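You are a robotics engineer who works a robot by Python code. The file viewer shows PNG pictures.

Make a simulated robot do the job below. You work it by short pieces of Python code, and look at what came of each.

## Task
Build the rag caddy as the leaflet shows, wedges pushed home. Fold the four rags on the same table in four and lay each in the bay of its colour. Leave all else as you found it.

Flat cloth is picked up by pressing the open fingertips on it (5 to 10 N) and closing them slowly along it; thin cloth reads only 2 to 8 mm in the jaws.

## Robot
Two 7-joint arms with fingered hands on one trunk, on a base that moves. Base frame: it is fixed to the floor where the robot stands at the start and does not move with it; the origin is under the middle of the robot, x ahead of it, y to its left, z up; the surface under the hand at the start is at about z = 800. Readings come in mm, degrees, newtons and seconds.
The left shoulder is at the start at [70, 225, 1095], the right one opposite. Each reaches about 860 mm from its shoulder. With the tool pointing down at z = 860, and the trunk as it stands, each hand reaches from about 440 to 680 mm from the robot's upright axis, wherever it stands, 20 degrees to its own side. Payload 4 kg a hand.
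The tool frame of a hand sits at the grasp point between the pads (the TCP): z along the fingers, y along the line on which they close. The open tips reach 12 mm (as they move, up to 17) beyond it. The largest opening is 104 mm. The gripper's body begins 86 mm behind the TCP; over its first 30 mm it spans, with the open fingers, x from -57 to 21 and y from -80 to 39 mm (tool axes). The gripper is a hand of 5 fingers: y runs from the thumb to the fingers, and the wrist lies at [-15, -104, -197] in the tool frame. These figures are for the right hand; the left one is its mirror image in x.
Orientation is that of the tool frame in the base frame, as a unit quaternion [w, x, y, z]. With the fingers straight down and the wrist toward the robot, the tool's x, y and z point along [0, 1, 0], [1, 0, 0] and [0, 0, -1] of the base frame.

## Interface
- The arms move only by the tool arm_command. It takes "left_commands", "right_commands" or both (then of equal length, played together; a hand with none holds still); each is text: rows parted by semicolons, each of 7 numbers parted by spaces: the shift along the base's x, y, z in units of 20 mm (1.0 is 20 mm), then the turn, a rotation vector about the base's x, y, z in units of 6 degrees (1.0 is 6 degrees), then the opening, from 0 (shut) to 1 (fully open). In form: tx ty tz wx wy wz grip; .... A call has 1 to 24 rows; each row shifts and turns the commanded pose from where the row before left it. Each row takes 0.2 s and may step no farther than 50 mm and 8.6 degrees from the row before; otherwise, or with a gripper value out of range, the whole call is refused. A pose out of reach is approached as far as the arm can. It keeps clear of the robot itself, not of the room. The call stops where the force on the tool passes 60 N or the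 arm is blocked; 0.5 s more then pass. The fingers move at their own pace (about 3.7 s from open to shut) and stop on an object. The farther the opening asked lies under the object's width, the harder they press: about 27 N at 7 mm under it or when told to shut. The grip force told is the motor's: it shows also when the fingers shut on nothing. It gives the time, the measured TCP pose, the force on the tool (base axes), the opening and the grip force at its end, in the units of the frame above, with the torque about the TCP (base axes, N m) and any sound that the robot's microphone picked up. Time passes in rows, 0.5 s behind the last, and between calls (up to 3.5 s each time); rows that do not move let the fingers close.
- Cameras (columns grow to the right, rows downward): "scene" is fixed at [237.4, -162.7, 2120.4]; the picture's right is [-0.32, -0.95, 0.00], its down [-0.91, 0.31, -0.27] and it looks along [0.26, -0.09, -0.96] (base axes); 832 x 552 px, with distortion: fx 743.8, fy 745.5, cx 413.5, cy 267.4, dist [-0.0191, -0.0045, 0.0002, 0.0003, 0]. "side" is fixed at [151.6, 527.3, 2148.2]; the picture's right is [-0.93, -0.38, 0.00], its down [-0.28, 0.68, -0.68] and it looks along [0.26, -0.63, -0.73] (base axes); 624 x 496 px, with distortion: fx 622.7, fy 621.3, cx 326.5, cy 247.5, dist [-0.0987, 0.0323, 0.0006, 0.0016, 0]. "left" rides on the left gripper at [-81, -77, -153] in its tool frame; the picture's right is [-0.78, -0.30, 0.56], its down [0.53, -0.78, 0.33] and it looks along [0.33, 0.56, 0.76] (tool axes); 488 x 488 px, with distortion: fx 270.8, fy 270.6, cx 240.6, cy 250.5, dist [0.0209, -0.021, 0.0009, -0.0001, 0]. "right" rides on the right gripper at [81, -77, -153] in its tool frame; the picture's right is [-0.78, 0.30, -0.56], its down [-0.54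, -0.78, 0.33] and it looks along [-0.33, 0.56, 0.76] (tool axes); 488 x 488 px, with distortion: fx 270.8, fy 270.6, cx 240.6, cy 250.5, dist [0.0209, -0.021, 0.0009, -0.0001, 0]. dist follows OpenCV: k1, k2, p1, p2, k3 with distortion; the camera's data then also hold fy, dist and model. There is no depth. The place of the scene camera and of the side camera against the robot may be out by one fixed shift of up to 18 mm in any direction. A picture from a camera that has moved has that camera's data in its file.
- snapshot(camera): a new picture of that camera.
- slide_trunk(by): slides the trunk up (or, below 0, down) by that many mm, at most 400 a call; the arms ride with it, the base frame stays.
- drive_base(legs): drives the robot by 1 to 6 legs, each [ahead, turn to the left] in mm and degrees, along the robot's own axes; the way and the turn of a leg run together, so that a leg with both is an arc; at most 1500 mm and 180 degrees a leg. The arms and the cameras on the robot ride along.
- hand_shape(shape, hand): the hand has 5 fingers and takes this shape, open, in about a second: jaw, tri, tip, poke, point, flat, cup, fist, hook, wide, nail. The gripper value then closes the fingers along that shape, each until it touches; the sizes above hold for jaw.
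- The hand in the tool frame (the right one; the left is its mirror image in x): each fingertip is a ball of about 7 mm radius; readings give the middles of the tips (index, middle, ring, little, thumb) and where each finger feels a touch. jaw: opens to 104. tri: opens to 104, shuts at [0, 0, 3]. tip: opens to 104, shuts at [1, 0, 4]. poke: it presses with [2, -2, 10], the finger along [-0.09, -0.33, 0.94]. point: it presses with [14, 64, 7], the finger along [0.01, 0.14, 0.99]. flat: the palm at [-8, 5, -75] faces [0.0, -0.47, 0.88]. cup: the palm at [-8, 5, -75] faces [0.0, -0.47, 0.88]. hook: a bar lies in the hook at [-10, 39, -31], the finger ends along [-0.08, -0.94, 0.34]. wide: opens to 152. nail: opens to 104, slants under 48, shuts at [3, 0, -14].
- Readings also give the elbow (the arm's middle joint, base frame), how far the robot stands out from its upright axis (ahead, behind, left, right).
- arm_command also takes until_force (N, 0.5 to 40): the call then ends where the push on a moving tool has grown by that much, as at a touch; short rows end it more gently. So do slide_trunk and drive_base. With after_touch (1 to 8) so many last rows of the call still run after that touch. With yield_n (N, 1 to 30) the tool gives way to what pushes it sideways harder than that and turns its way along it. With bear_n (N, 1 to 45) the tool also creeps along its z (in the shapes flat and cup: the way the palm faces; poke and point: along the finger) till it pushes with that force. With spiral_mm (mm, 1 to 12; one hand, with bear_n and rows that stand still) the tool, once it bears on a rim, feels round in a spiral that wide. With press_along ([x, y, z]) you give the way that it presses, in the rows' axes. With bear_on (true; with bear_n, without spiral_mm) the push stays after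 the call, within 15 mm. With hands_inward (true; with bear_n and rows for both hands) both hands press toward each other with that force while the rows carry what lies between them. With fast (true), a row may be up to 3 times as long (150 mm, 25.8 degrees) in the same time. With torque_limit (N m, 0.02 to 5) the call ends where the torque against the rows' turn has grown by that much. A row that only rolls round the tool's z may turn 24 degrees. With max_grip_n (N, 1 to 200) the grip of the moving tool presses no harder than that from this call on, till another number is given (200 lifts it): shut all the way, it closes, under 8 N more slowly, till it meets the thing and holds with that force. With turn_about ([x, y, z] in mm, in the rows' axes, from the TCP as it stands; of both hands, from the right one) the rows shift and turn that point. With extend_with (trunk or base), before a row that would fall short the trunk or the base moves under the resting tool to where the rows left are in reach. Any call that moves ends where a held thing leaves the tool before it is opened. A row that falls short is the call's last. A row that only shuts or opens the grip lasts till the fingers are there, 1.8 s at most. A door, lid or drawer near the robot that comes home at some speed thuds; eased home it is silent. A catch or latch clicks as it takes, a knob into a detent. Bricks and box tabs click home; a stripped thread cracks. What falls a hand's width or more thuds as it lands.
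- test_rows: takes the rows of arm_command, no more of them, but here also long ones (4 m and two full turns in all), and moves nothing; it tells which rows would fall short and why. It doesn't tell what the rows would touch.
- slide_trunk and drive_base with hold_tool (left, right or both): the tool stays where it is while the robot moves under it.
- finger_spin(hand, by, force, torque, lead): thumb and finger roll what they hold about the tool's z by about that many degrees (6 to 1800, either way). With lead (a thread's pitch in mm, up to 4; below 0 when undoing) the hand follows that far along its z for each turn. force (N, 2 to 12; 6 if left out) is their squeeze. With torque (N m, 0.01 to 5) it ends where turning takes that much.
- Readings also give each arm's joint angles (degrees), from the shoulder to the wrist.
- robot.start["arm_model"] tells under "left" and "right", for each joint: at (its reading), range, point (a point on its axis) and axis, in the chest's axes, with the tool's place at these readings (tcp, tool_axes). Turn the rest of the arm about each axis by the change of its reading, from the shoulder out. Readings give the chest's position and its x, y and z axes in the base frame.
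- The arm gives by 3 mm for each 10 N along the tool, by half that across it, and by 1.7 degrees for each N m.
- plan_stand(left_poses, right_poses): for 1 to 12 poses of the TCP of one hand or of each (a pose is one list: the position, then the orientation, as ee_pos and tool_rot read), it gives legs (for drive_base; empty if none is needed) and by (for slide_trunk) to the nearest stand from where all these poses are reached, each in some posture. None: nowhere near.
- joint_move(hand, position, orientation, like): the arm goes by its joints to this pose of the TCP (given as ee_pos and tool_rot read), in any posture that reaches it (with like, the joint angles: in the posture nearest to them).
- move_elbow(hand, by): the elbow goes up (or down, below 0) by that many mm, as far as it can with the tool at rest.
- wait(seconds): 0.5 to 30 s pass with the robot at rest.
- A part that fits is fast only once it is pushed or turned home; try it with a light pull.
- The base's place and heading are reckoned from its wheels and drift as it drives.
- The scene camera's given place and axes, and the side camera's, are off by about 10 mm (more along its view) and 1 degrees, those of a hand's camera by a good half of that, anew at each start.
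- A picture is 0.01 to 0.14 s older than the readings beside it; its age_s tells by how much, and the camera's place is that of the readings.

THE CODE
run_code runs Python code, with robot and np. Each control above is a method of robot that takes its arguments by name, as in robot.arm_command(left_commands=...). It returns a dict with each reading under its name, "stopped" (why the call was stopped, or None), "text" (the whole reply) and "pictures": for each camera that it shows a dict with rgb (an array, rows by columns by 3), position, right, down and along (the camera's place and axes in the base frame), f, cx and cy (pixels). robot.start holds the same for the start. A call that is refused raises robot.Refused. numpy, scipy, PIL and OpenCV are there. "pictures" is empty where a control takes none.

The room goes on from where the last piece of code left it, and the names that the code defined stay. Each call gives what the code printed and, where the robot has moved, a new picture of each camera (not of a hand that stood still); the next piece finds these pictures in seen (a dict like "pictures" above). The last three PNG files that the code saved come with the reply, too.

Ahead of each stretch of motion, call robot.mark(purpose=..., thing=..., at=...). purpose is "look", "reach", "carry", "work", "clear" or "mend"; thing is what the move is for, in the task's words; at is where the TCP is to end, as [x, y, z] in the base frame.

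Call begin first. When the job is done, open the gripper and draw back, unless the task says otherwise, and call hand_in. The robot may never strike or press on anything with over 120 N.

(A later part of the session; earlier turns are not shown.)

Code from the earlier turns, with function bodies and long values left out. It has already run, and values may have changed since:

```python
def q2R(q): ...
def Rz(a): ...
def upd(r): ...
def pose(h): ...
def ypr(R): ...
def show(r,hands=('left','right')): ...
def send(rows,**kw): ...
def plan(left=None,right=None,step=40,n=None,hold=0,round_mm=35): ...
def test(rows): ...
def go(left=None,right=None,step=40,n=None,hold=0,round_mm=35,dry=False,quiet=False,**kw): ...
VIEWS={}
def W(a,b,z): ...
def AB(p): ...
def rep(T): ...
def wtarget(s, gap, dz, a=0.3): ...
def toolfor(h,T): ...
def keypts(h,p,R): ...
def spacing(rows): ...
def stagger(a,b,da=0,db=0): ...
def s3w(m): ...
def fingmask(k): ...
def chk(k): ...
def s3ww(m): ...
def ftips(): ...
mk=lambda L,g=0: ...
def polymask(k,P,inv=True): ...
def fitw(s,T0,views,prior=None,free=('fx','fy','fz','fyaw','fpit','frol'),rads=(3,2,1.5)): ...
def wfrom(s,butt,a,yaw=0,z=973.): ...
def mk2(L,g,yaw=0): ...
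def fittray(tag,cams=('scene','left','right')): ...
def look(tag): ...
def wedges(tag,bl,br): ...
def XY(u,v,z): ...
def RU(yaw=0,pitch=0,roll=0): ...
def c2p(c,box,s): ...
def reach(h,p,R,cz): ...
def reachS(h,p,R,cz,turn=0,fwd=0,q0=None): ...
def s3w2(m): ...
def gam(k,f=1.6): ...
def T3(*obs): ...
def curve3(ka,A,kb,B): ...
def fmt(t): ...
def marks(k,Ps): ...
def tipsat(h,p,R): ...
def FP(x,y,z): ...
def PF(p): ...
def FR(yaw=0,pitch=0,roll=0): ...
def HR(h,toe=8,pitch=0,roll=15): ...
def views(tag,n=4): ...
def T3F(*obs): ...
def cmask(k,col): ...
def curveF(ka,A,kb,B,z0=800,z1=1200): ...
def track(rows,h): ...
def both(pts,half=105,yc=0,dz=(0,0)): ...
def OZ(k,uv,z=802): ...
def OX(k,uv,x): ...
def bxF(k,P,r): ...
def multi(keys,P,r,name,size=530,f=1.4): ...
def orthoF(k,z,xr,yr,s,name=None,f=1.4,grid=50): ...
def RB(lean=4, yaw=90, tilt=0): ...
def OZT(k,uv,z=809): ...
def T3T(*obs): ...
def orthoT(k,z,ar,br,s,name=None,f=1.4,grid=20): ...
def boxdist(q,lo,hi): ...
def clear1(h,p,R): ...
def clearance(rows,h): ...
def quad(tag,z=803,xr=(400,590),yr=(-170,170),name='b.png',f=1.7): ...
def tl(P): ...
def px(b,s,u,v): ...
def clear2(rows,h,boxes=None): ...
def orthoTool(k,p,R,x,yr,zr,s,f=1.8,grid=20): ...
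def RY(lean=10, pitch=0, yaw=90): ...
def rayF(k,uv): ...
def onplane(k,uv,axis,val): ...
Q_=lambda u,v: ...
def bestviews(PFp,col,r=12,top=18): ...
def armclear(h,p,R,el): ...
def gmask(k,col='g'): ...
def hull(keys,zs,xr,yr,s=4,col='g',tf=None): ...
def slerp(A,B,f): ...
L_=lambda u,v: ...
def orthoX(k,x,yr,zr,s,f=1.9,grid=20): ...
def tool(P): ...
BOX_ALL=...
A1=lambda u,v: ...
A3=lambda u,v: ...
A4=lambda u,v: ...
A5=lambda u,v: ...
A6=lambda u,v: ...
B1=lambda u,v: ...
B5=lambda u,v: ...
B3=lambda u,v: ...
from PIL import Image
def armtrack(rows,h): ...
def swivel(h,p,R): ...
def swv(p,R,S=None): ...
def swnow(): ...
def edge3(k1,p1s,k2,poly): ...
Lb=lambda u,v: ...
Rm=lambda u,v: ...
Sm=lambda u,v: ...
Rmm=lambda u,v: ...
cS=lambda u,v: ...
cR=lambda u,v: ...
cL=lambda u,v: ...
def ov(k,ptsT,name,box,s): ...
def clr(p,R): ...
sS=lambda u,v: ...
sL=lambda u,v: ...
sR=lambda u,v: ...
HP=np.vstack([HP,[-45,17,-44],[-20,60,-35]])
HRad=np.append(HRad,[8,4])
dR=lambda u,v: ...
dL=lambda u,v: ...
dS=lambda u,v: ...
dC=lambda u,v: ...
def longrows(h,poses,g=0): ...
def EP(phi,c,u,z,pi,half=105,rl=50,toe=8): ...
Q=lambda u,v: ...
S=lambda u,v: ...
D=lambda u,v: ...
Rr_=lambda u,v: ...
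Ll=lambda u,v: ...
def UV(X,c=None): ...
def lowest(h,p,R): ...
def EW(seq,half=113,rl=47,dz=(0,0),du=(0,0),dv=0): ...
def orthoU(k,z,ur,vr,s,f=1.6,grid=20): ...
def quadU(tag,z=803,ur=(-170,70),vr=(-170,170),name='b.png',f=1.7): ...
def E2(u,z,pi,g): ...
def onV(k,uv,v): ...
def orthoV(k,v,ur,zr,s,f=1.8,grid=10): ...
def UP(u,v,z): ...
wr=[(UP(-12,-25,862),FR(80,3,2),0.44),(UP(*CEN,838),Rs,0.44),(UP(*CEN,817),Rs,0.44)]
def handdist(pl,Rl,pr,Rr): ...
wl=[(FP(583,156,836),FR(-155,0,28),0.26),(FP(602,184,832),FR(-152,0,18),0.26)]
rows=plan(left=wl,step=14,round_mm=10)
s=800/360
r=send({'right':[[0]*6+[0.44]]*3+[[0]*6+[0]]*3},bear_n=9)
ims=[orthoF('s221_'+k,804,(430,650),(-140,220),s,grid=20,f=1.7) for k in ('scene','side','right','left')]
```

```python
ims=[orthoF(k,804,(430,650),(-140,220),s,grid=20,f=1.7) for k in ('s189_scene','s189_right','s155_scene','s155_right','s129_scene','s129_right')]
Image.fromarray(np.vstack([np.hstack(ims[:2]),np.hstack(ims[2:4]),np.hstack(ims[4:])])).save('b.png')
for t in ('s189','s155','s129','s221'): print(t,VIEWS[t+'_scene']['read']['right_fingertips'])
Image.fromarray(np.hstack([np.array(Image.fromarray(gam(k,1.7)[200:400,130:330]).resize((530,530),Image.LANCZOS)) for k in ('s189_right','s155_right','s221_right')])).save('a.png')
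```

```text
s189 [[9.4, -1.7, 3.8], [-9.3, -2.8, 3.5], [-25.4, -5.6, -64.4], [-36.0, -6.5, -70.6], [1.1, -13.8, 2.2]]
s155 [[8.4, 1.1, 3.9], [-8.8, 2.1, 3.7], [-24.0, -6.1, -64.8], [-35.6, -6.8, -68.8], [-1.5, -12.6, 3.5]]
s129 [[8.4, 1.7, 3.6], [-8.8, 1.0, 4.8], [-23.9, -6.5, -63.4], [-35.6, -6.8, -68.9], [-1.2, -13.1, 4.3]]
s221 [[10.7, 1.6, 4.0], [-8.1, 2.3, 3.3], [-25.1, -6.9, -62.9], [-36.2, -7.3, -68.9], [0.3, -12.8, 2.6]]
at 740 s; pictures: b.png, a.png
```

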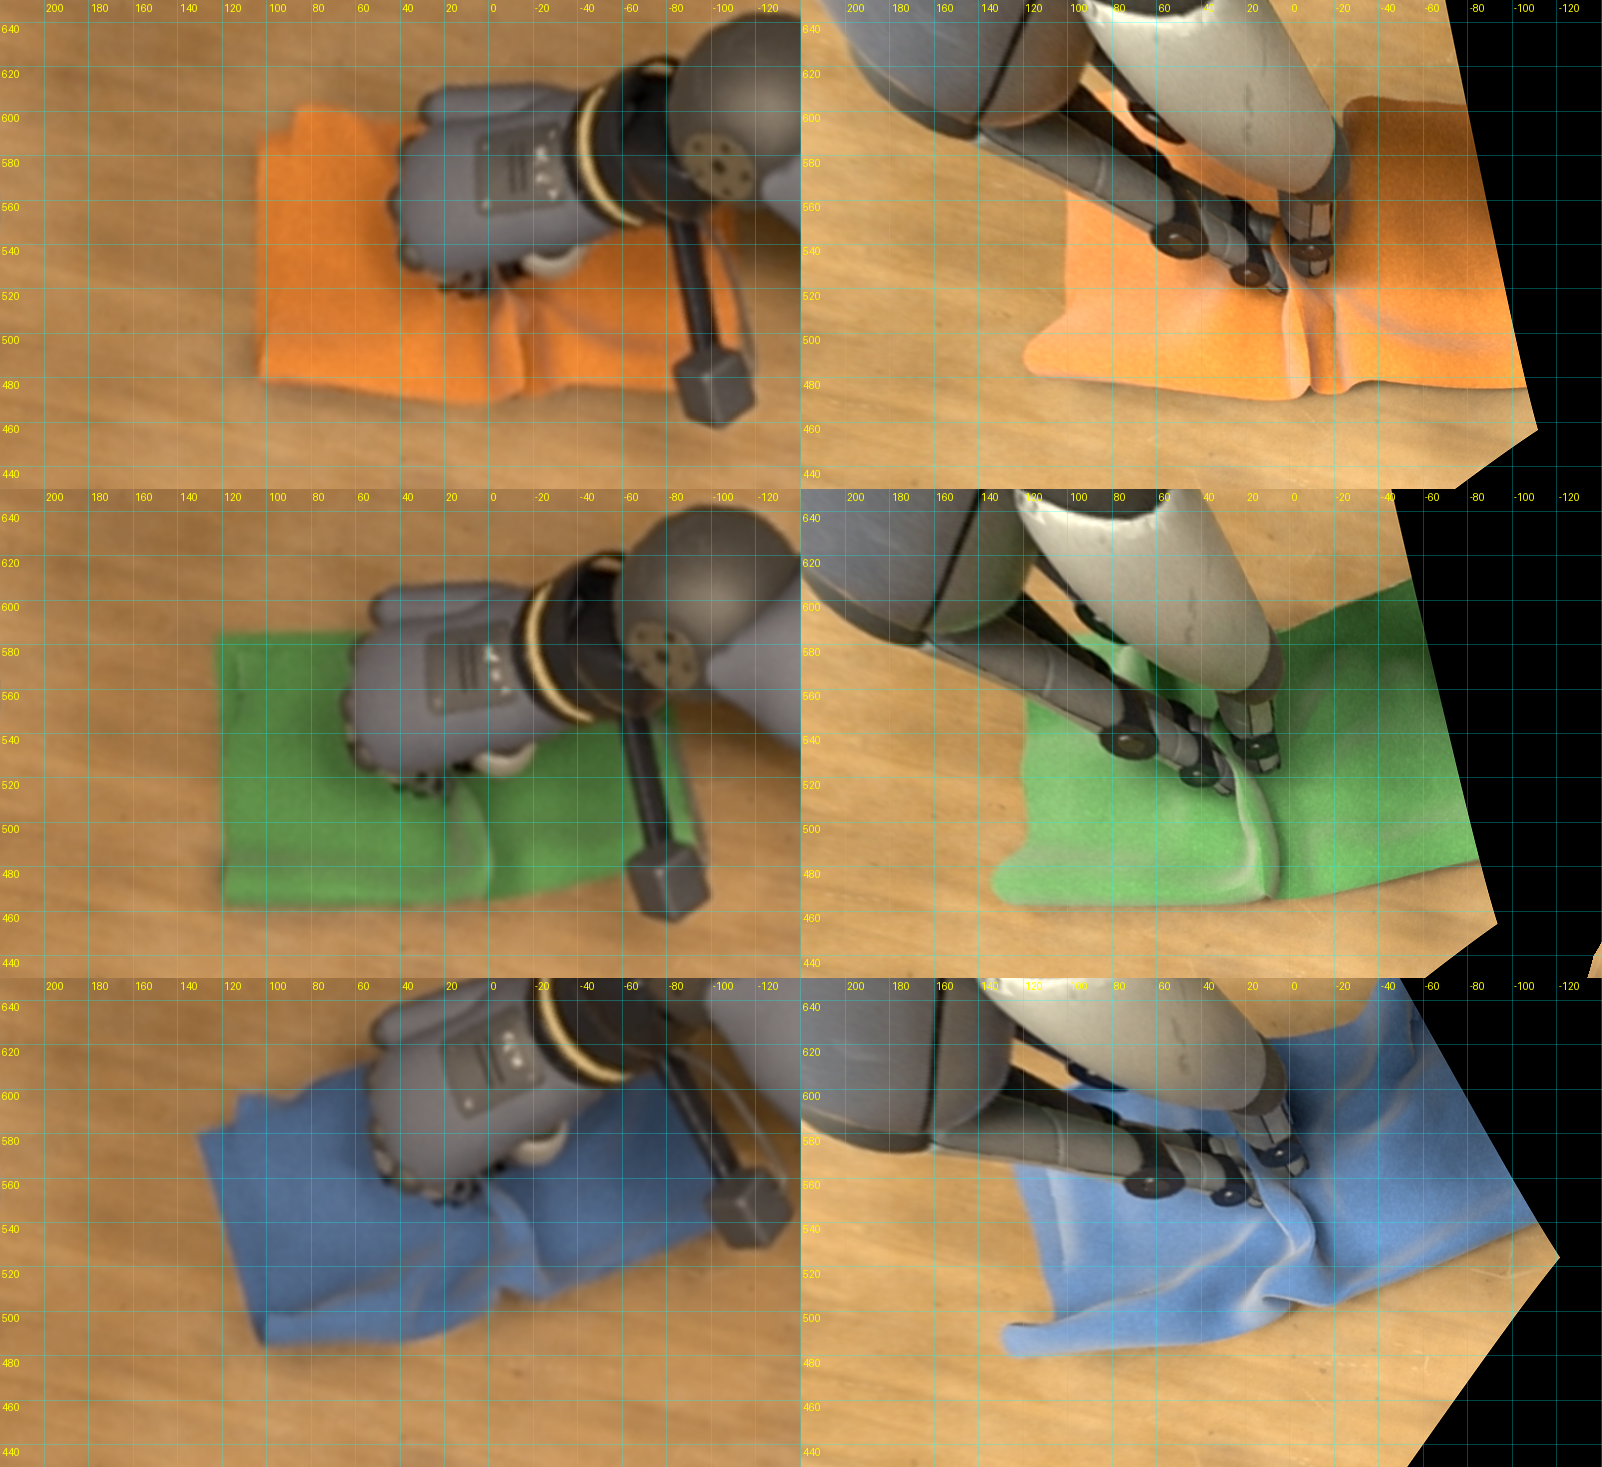

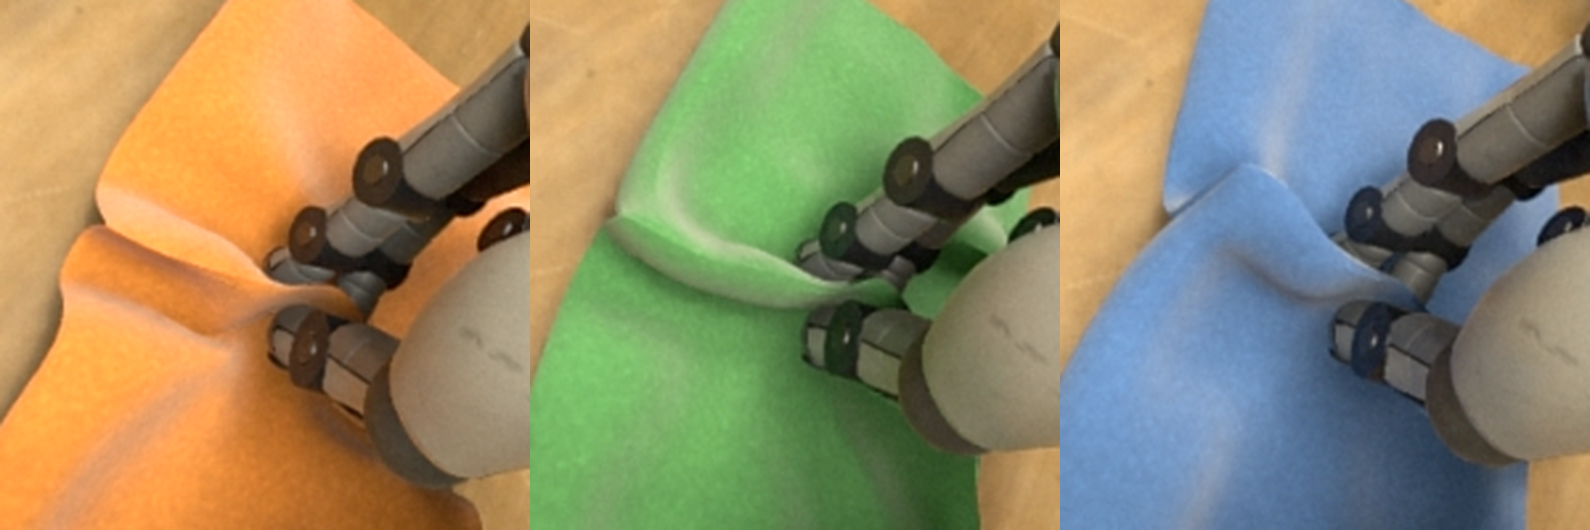

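```python
wr=[(FP(521,20,958),FR(93,0,0),0)]
wl=[(FP(596,205,880),FR(-135,0,10),0.26),(FP(560,240,935),FR(-95,0,0),0.26)]
rows=plan(wl,wr,step=30,round_mm=30); print(len(rows['left']),min(spacing(rows)),test(rows)[:200])
if 'every row' in test(rows):
    robot.mark(purpose='work',thing='blue rag, second fold',at=list(wr[-1][0]))
    r=go(wl,wr,step=30,round_mm=30)
```

```text
13 179 every row is in reach
left fingertips at the last pose, as now bent (base frame): [[510.0, 51.0, 931.0], [528.0, 51.0, 931.0], [545.0, 79.0, 990.0], [556.0, 80.0, 997.0], [520.0, 94.0, 932.0]]
right f
t 744.1 stopped: None
  left [519.5, 71.6, 934.6] ypr [-90.8   0.    0. ] F [-1.1, -1.1, 0.5] M [0.2, -0.1, 0.03] w 28.1 gf 0.1 q [ 80.  49. -76.  76. 117. -81. -70.] el [241.0, 273.0, 1111.0]
  right [495.9, -151.3, 951.2] ypr [97.5  0.3  0.4] F [-0.8, -3.4, -1.3] M [0.61, 0.09, -0.29] w 0.0 gf 27.3 q [ 85.  24. -82.  86. 106. -65. -36.] el [377.0, -523.0, 1123.0]
  > left joints allow a turn about the tool's z of: [110.0, -240.0]
  > right joints allow a turn about the tool's z of: [210.0, -120.0]
  > stops so far: 1, the hardest at 83 N
at 744 s; pictures: scene, right, left, side
```

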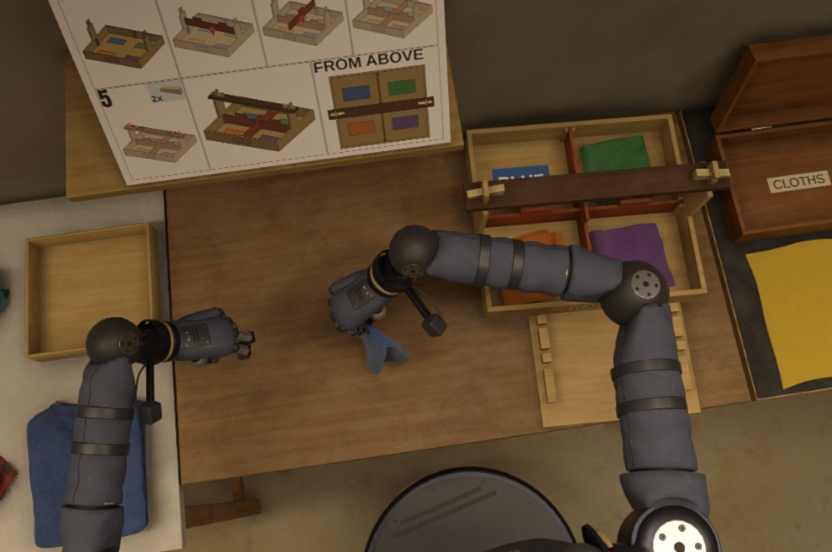

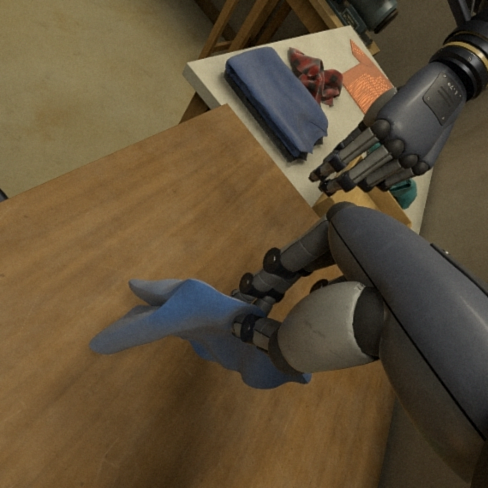

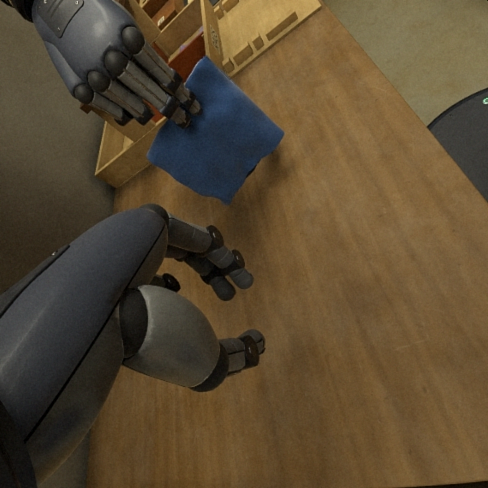

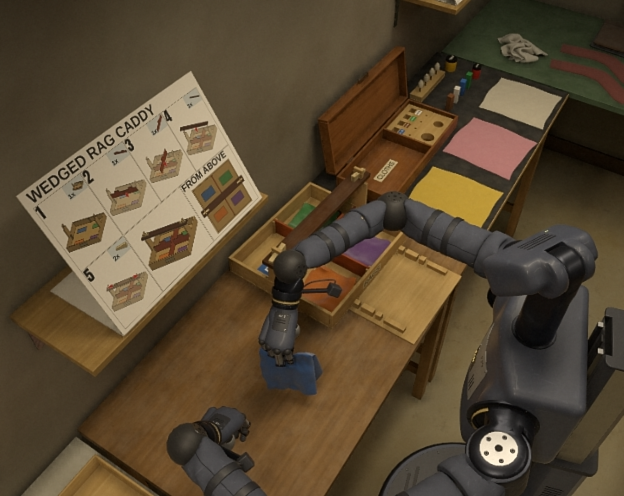

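```python
views('s222',2); views('s222',4)
multi(['s222_scene','s222_side','s222_right','s222_left'],(521,18,890),115,'a.png',size=700,f=1.8)
```

```text
s222_scene (297, 261, 432, 395) 5.19
s222_side (238, 323, 335, 420) 7.22
s222_right (79, 191, 341, 453) 2.67
s222_left (133, 59, 306, 233) 4.05
at 744 s; pictures: a.png
```

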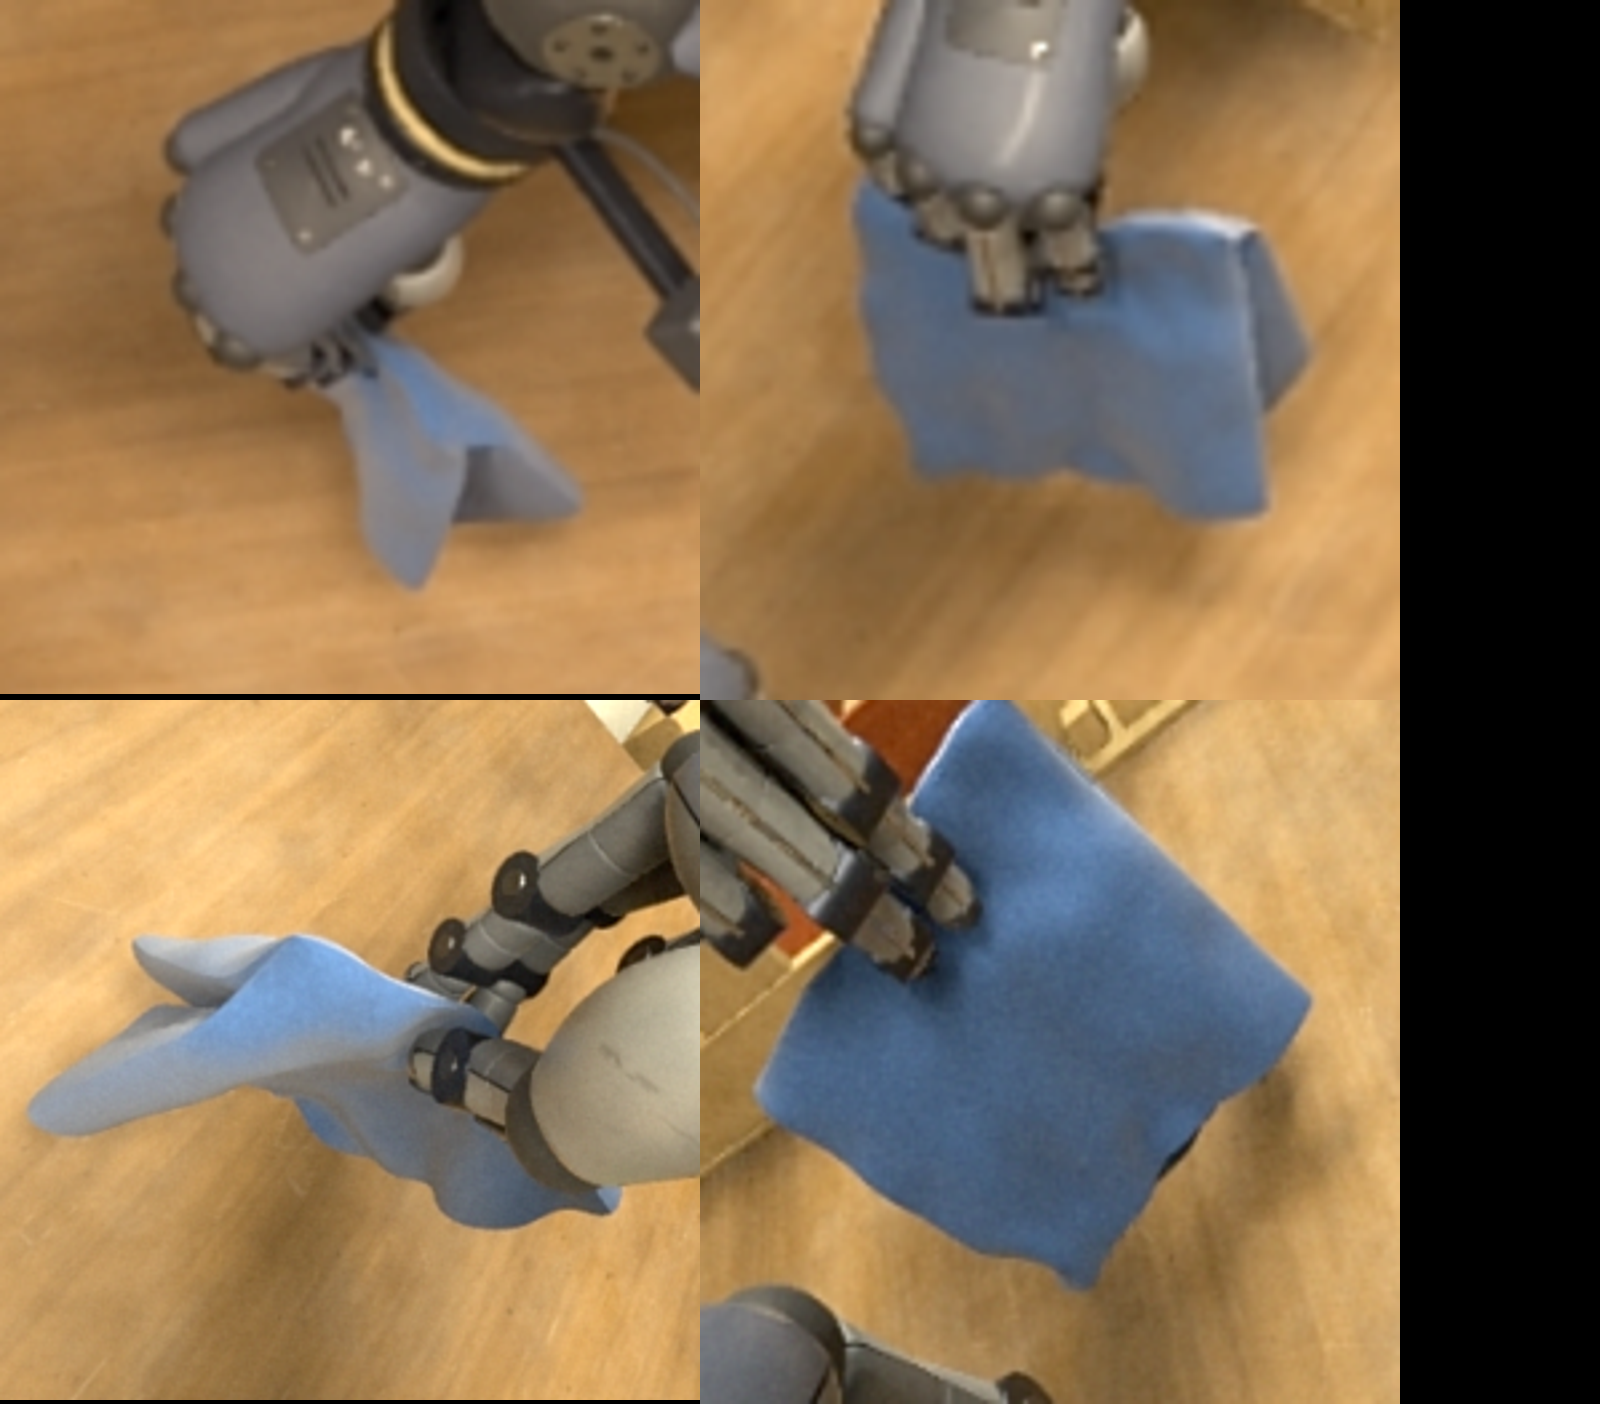

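```python
S=lambda u,v:(297+u/5.19-.5,261+v/5.19-.5); D=lambda u,v:(238+(u-700)/7.22-.5,323+v/7.22-.5); Rr_=lambda u,v:(79+u/2.67-.5,191+(v-700)/2.67-.5); Ll=lambda u,v:(133+(u-700)/4.05-.5,59+(v-700)/4.05-.5)
p,R=pose('right'); P0=PF(p); print(P0)
for n,o in (('nearL',[('s222_scene',S(417,590)),('s222_side',D(1268,514)),('s222_right',Rr_(133,940)),('s222_left',Ll(1312,998))]),
            ('nearR',[('s222_scene',S(583,505)),('s222_right',Rr_(28,1112))]),('nearR2',[('s222_side',D(1312,358)),('s222_right',Rr_(28,1112))]),
            ('farL',[('s222_side',D(920,478)),('s222_left',Ll(1085,1288))]),('topfar',[('s222_side',D(858,185)),('s222_left',Ll(757,1090))]),('topnear',[('s222_side',D(1255,228)),('s222_right',Rr_(298,935)),('s222_scene',S(468,445))])):
    X,e=T3F(*o); print(n,X,e,(X-P0).round())
multi(['s190_scene','s190_side','s190_right','s190_left'],(530,0,890),115,'a.png',size=500,f=1.6)
for t in ('s156','s157','s158','s159','s160','s161','s162','s163','s164'):
    if t+'_scene' in VIEWS:
        rd=VIEWS[t+'_scene']['read']; print(t,AB(np.array(rd['right_ee_pos'])).round(),ypr(q2R(rd['right_tool_rot'])),rd['right_width'])
```

```text
[519.8  19.3 951.2]
nearL [448.5  27.3 845.8] [0.6, 2.0, 0.2, 2.6] [ -71.    8. -105.]
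nearR [451.7 -33.5 856.6] [0.2, 0.2] [-68. -53. -95.]
nearR2 [451.8 -32.3 844.5] [0.8, 0.8] [ -68.  -52. -107.]
farL [562.7  45.9 836.4] [1.4, 1.4] [  43.   27. -115.]
topfar [589.6   9.3 944.3] [0.1, 0.1] [ 70. -10.  -7.]
topnear [463.7   0.4 971.9] [4.7, 4.5, 3.0] [-56. -19.  21.]
s190_scene (305, 252, 439, 386) 3.73
s190_side (237, 316, 334, 412) 5.15
s190_right (76, 190, 339, 453) 1.9
s190_left (528, 84, 766, 323) 2.1
s156 [-186.  417.  949.] [96.9  0.1  0.1] 0.0
s157 [ 31. 301. 951.] [79.7 -5.  -0.1] 0.0
s158 [ 100. -234.  948.] [77.4 38.  -0.2] 0.0
s159 [ 92. -66. 848.] [78.4  5.7  4.1] 0.0
s160 [ 93. -30. 915.] [77.7  6.   2.1] 22.3
s161 [ 93. -30. 915.] [77.7  6.   2.1] 22.3
s162 [ 89. 479. 905.] [ 79.6  -6.9 -12.3] 32.8
s163 [100. 540. 850.] [-18.1   8.2  12.2] 38.2
s164 [102. 539. 814.] [-15.6   0.5   7.5] 23.0
at 744 s; pictures: a.png
```

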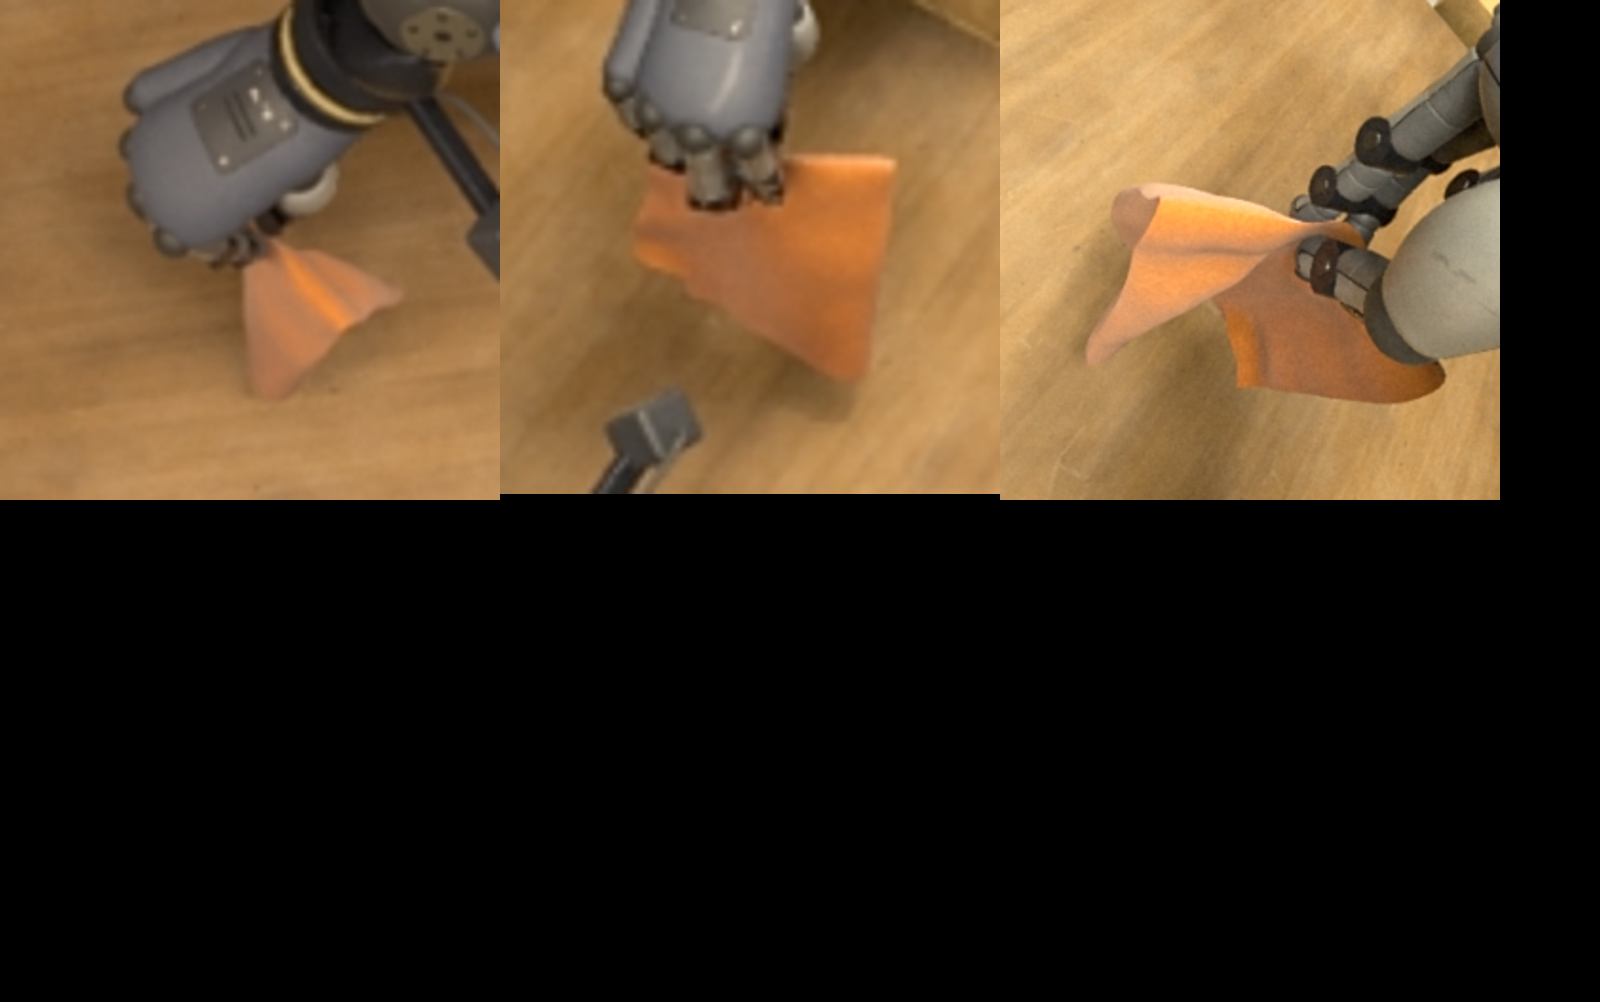

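```python
wr=[(W(-80,275,952),RY(0,-5,92),0)]
rows=plan(right=wr,step=32); print(len(rows['right']),min(clear2(rows,'right')),min(spacing(rows)),test(rows)[:60])
dv=Rz(4.3)@np.array([115,0,0.])
print('after drive',AB(wr[0][0]+dv),clr(wr[0][0]+dv,wr[0][1]))
pl,Rl=pose('left'); P=(HP*[-1,1,1])@Rl.T+pl+dv
print('left after drive',min((int(boxdist(AB(q),lo,hi)-rad),i,j) for i,(q,rad) in enumerate(zip(P,HRad)) for j,(lo,hi) in enumerate(BOX_ALL)))
if 'every row' in test(rows):
    robot.mark(purpose='carry',thing='blue rag',at=list(W(87,133,848)))
    r=go(right=wr,step=32)
    if not r['stopped']:
        r=upd(robot.drive_base(legs=[[115,0]])); show(r); print(AB(pose('right')[0]))
```

```text
7 (54, 19, 11) 238 every row is in reach
right fingertips at the last pose, as 
after drive [ 29.7 309.4 952. ] [(38, 2, 1), (43, 1, 0), (46, 3, 1), (51, 19, 11)]
left after drive (78, 19, 11)
t 746.2 stopped: None
  right [574.3, -309.3, 951.4] ypr [78.6 -5.2  0.3] F [-2.7, -1.7, -1.9] M [0.39, -0.12, -0.25] w 0.0 gf 27.2 q [ 82.  44. -79.  84. 111. -62. -42.] el [324.0, -626.0, 1115.0]
  > right joints allow a turn about the tool's z of: [210.0, -120.0]
  > stops so far: 1, the hardest at 83 N
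t 748.2 stopped: None
  left [635.9, 79.5, 934.2] ypr [-90.9   0.    0. ] F [-2.2, -1.9, -2.0] M [-0.01, -0.3, 0.18] w 28.1 gf 0.0 q [ 80.  49. -76.  76. 117. -81. -70.] el [357.0, 281.0, 1111.0]
  right [690.2, -301.3, 950.6] ypr [78.6 -5.   0.3] F [-1.7, 0.1, -2.2] M [0.14, -0.07, -0.14] w 0.0 gf 26.9 q [ 82.  44. -79.  84. 110. -62. -42.] el [439.0, -618.0, 1115.0]
  > stops so far: 1, the hardest at 83 N
[ 31.2 308.9 950.6]
at 749 s; pictures: scene, right, left, side
```

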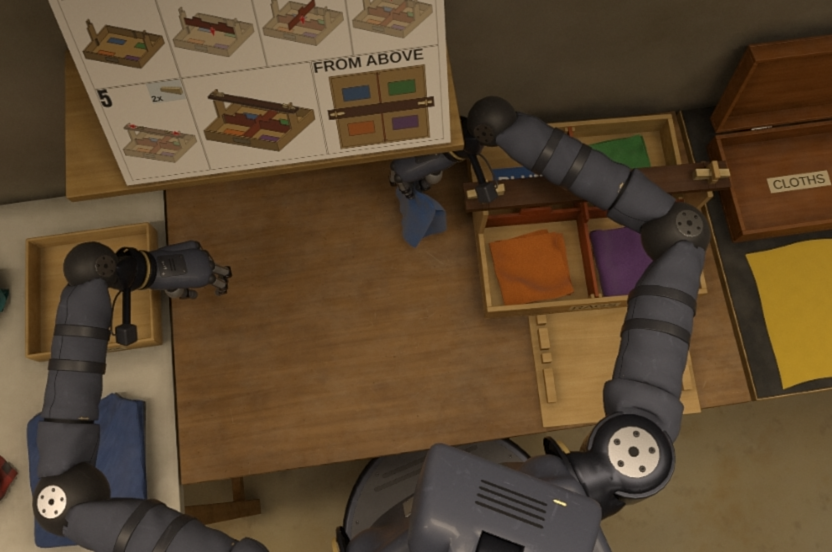

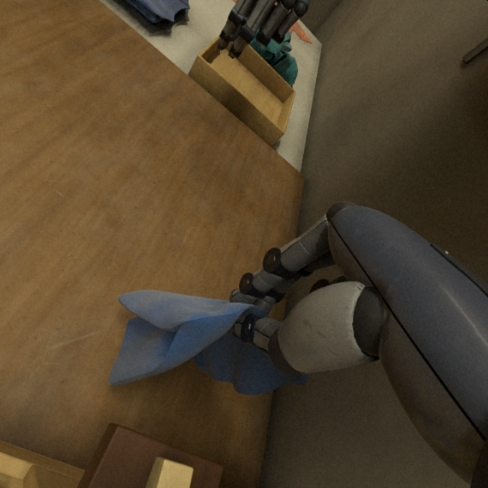

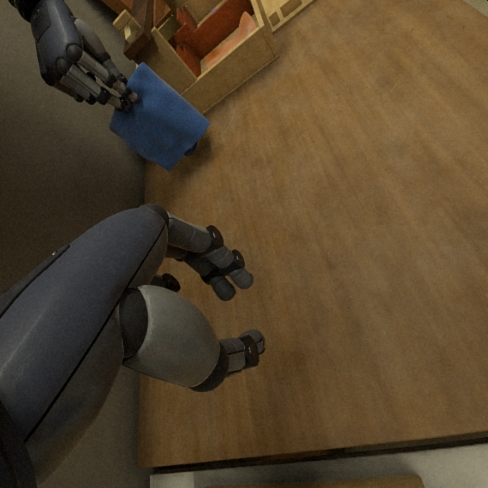

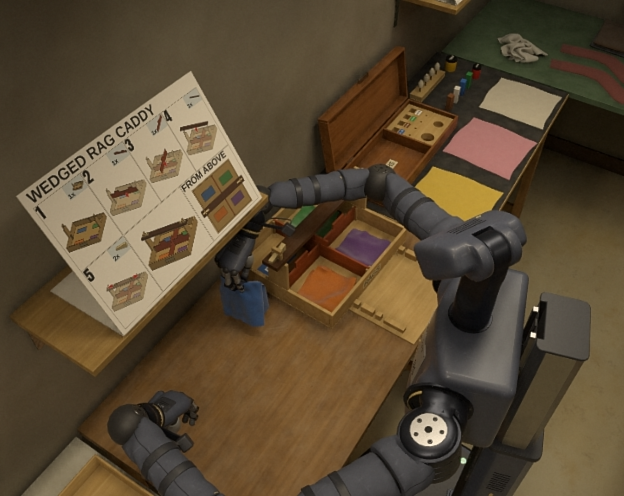

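```python
views('s223',2); views('s223',6)
P0=PF(pose('right')[0]); print(P0)
multi(['s223_scene','s223_side','s223_right','s223_left'],P0+[-10,0,-60],110,'a.png',size=700,f=1.8)
```

```text
[ 702.3 -144.9  950.6]
s223_scene (353, 144, 477, 267) 5.65
s223_side (202, 258, 287, 343) 8.24
s223_right (69, 195, 326, 452) 2.72
s223_left (105, 63, 222, 180) 5.98
at 749 s; pictures: a.png
```

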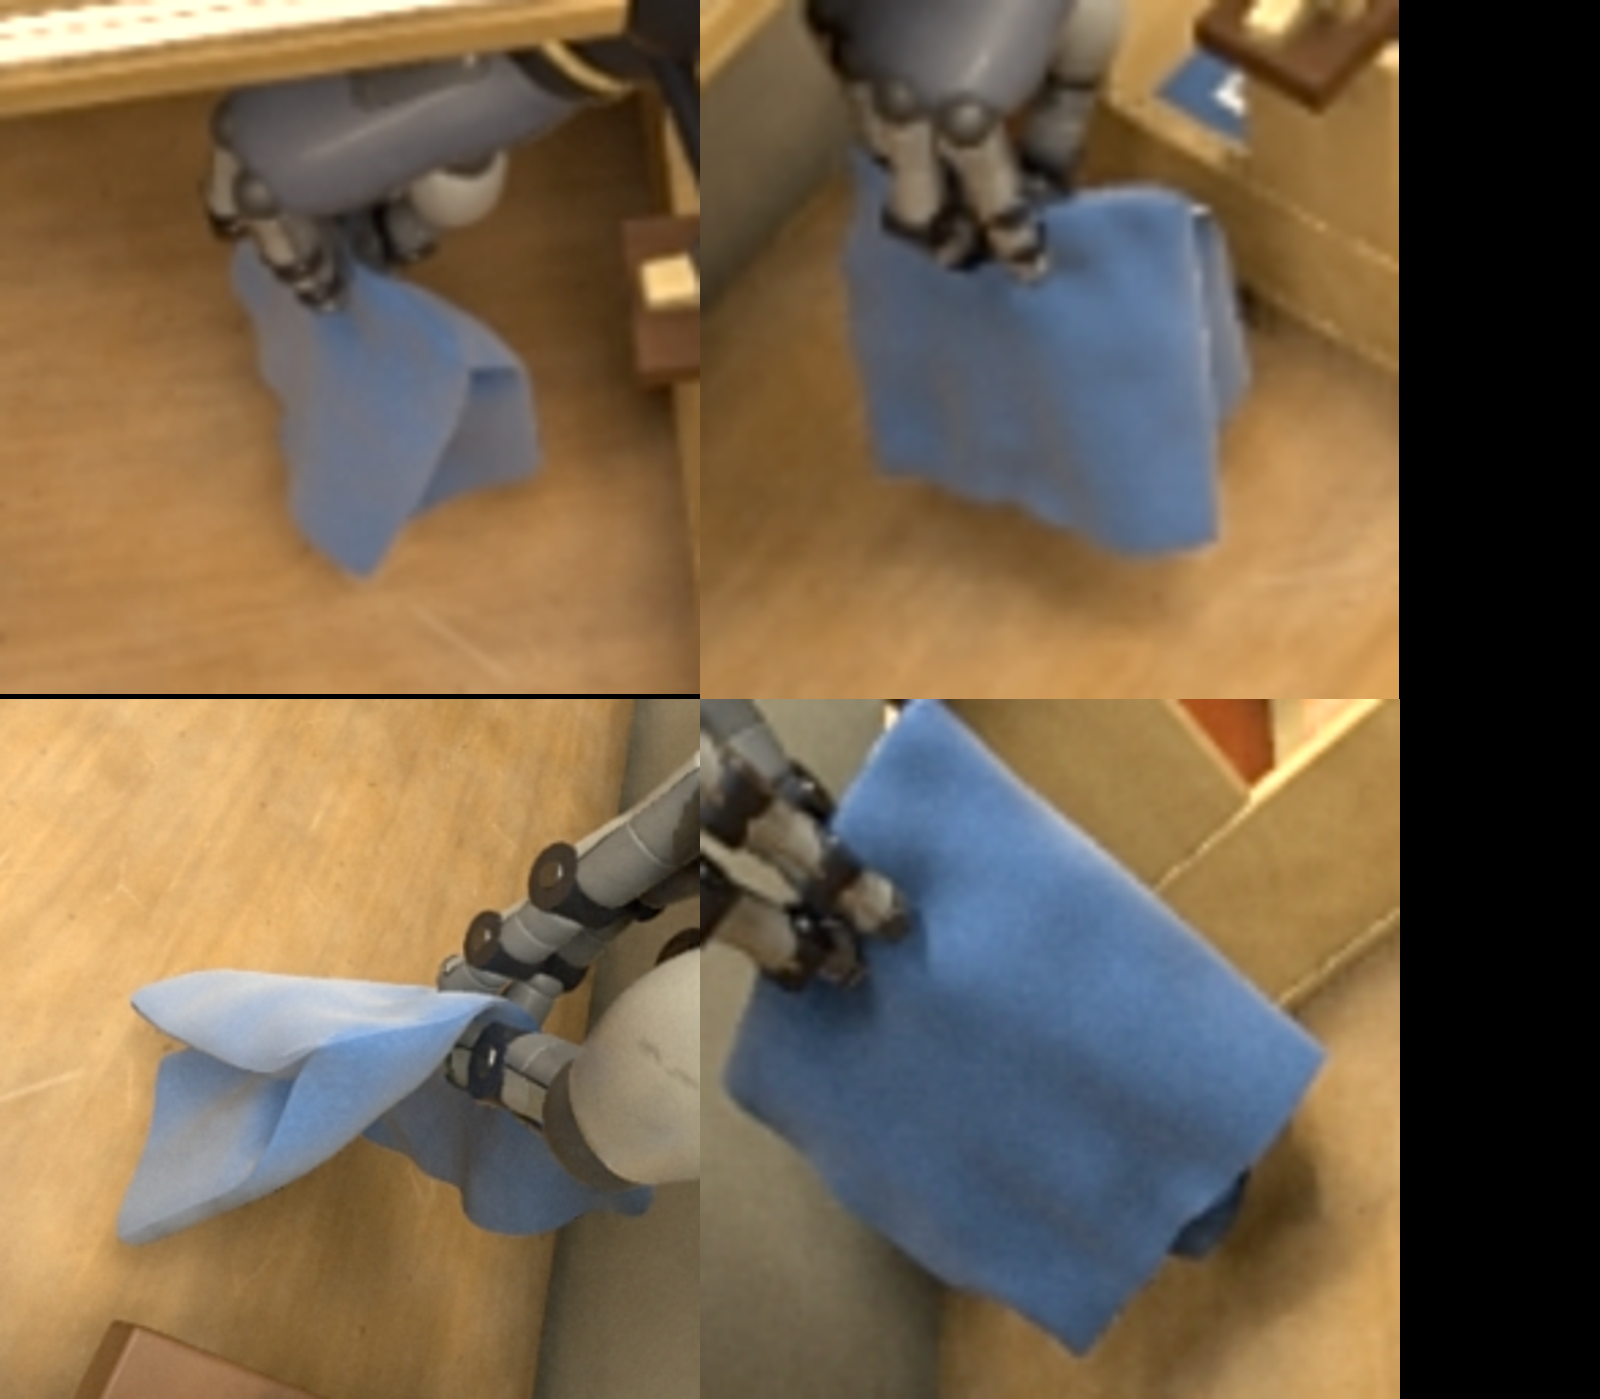

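```python
S=lambda u,v:(353+u/5.65-.5,144+v/5.65-.5); D=lambda u,v:(202+(u-700)/8.24-.5,258+v/8.24-.5); Rr_=lambda u,v:(69+u/2.72-.5,195+(v-700)/2.72-.5); Ll=lambda u,v:(105+(u-700)/5.98-.5,63+(v-700)/5.98-.5)
A0=AB(pose('right')[0])
for n,o in (('nearL',[('s223_scene',S(365,578)),('s223_side',D(1218,543)),('s223_right',Rr_(132,1002)),('s223_left',Ll(1326,1055))]),
            ('nearR',[('s223_scene',S(543,468)),('s223_right',Rr_(120,1243))]),('bulge',[('s223_left',Ll(1235,1215)),('s223_right',Rr_(162,1058))]),
            ('farL',[('s223_side',D(878,472)),('s223_left',Ll(1082,1358))]),('topnear',[('s223_side',D(1195,205)),('s223_right',Rr_(318,1052)),('s223_scene',S(470,368))])):
    X,e=T3F(*o); print(n,e,(AB(FP(*X))-A0).round())
wr=[(W(102,292,972),RY(0,-5,91),0),(W(103,225,999),RY(0,0,90),0),(W(100,25,1000),RY(-2,15,90),0),(W(100,-36,998),RY(0,20,90),0),(W(99,-38,960),RY(0,20,90),0)]
rows=plan(right=wr,step=36,round_mm=24); print(len(rows['right']),[c[0] for c in clear2(rows,'right')],test(rows)[:60])
S_now=swnow()
for w in wr: print(swv(w[0],w[1],S_now))
```

```text
nearL [1.7, 1.4, 1.9, 1.8] [ -69.   -2. -107.]
nearR [0.5, 0.5] [ -32.  -63. -123.]
bulge [17.7, 17.7] [ -32.   -2. -129.]
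farL [0.1, 0.1] [  39.   35. -115.]
topnear [0.8, 1.1, 0.5] [-42. -35.   6.]
14 [46, 23, 4, 4, 4, 10, 14, 38, 39, 40, 40, 38, 38, 39] every row is in reach
right fingertips at the last pose, as 
swivel 98.0 chest [  92.3 -199.4 1145.6] clear (43, np.float64(0.0), 11)
(568, 148, [6, 6, 6, 6, 6, 6, 6])
(563, 153, [30, 30, 30, 30, 30, 30, 30])
(563, 153, [40, 40, 40, 40, 40, 40, 40])
(579, 137, [33, 33, 33, 33, 33, 33, 33])
(575, 141, [34, 34, 34, 34, 34, 34, 34])
at 749 s; pictures: scene, side
```

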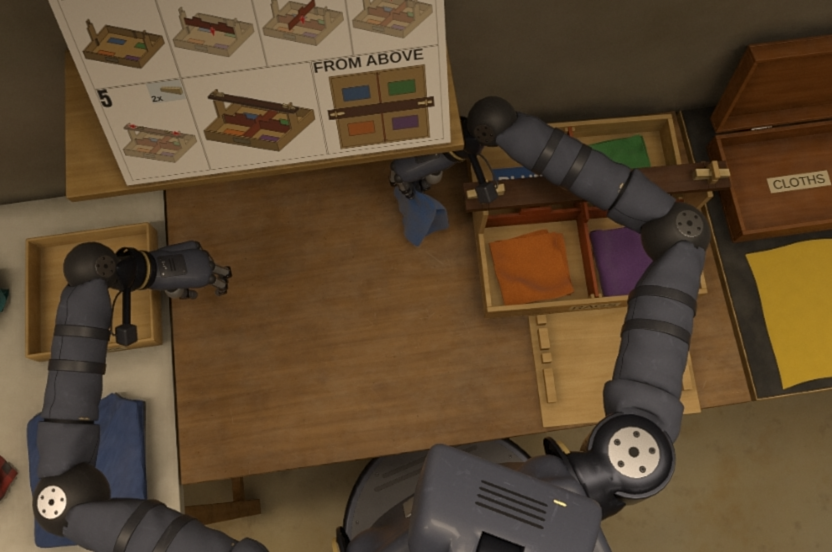

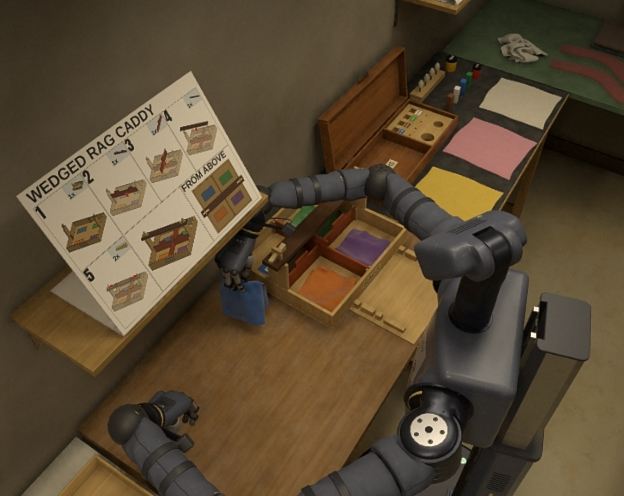

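```python
wr=[(W(95,290,985),RY(-1,-6,91),0),(W(97,250,1000),RY(-1,-4,90),0),(W(103,195,1002),RY(-1,0,90),0),(W(100,25,1002),RY(-2,15,90),0),(W(100,-32,1000),RY(0,20,90),0),(W(99,-36,968),RY(0,20,90),0)]
rows=plan(right=wr,step=32,round_mm=24); c=clear2(rows,'right'); print(len(rows['right']),c,test(rows)[:60])
print(np.array([AB(p) for p in track(rows,'right')]).round().tolist())
if 'every row' in test(rows) and min(c)[0]>=10:
    robot.mark(purpose='carry',thing='blue rag',at=list(W(87,133,848)))
    r=go(right=wr,step=32,round_mm=24); swnow()
```

```text
15 [(44, 1, 0), (33, 15, 15), (13, 15, 15), (11, 15, 15), (8, 15, 15), (8, 15, 15), (11, 14, 15), (25, 14, 15), (39, 15, 12), (40, 15, 12), (41, 15, 12), (40, 15, 12), (38, 15, 12), (38, 15, 12), (38, 15, 12)] every row is in reach
right fingertips at the last pose, as 
[[47.0, 304.0, 959.0], [74.0, 296.0, 974.0], [95.0, 283.0, 987.0], [97.0, 254.0, 998.0], [100.0, 224.0, 1001.0], [103.0, 193.0, 1002.0], [102.0, 161.0, 1002.0], [102.0, 130.0, 1002.0], [101.0, 99.0, 1002.0], [101.0, 68.0, 1002.0], [100.0, 36.0, 1002.0], [100.0, 5.0, 1001.0], [100.0, -25.0, 1000.0], [99.0, -34.0, 982.0], [99.0, -36.0, 968.0]]
at 749 s; pictures: scene, side
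```

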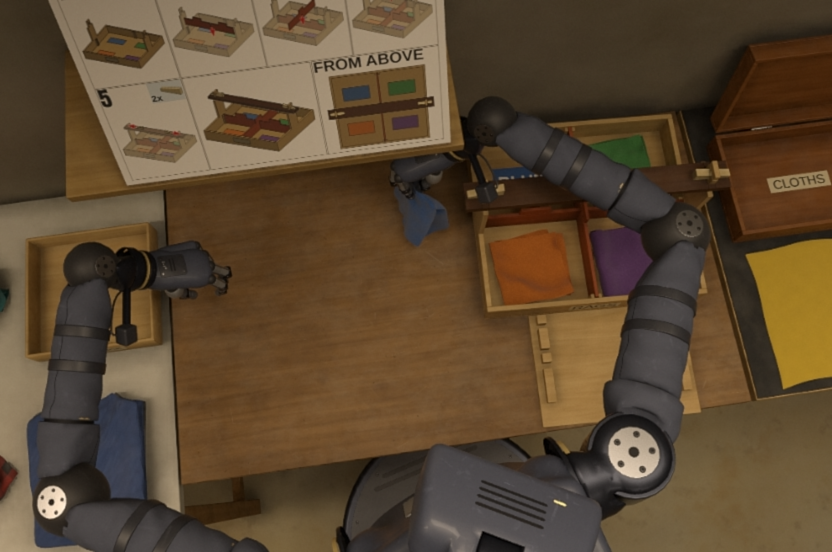

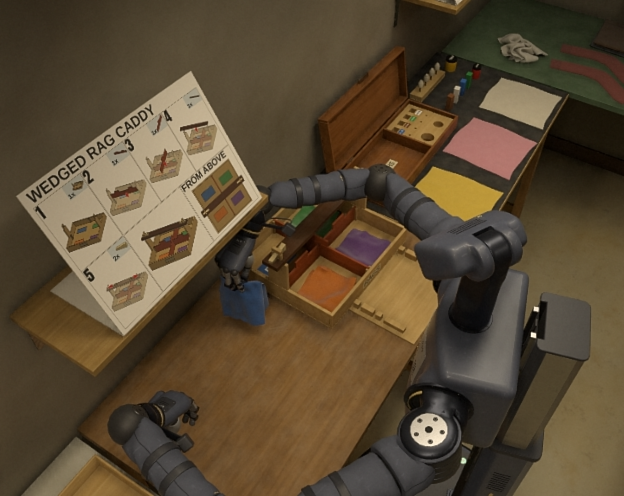

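```python
wr=[(W(95,290,985),RY(-2,-6,91),0),(W(97,250,1000),RY(-3,-4,90),0),(W(101,195,1002),RY(-3,0,90),0),(W(100,25,1002),RY(-2,15,90),0),(W(100,-32,1000),RY(0,20,90),0),(W(99,-36,968),RY(0,20,90),0)]
rows=plan(right=wr,step=32,round_mm=24); c=clear2(rows,'right'); print(len(rows['right']),[k[0] for k in c],test(rows)[:60])
if 'every row' in test(rows) and min(c)[0]>=10:
    robot.mark(purpose='carry',thing='blue rag',at=list(W(87,133,848)))
    r=go(right=wr,step=32,round_mm=24); swnow()
```

```text
15 [44, 34, 15, 15, 13, 13, 15, 26, 41, 41, 41, 40, 38, 38, 38] every row is in reach
right fingertips at the last pose, as 
t 752.8 stopped: None
  right [676.7, -653.4, 968.6] ypr [77.  20.  -0.2] F [-1.8, -1.2, -1.7] M [0.1, -0.28, 0.08] w 0.0 gf 27.1 q [ 90.  60. -81.  60. 102. -93. -73.] el [375.0, -683.0, 1150.0]
  > right joints allow a turn about the tool's z of: [230.0, -40.0]
  > stops so far: 1, the hardest at 83 N
swivel 98.0 chest [  90.9 -199.7 1146.9] clear (35, np.float64(0.0), 12)
at 753 s; pictures: scene, right, side
```

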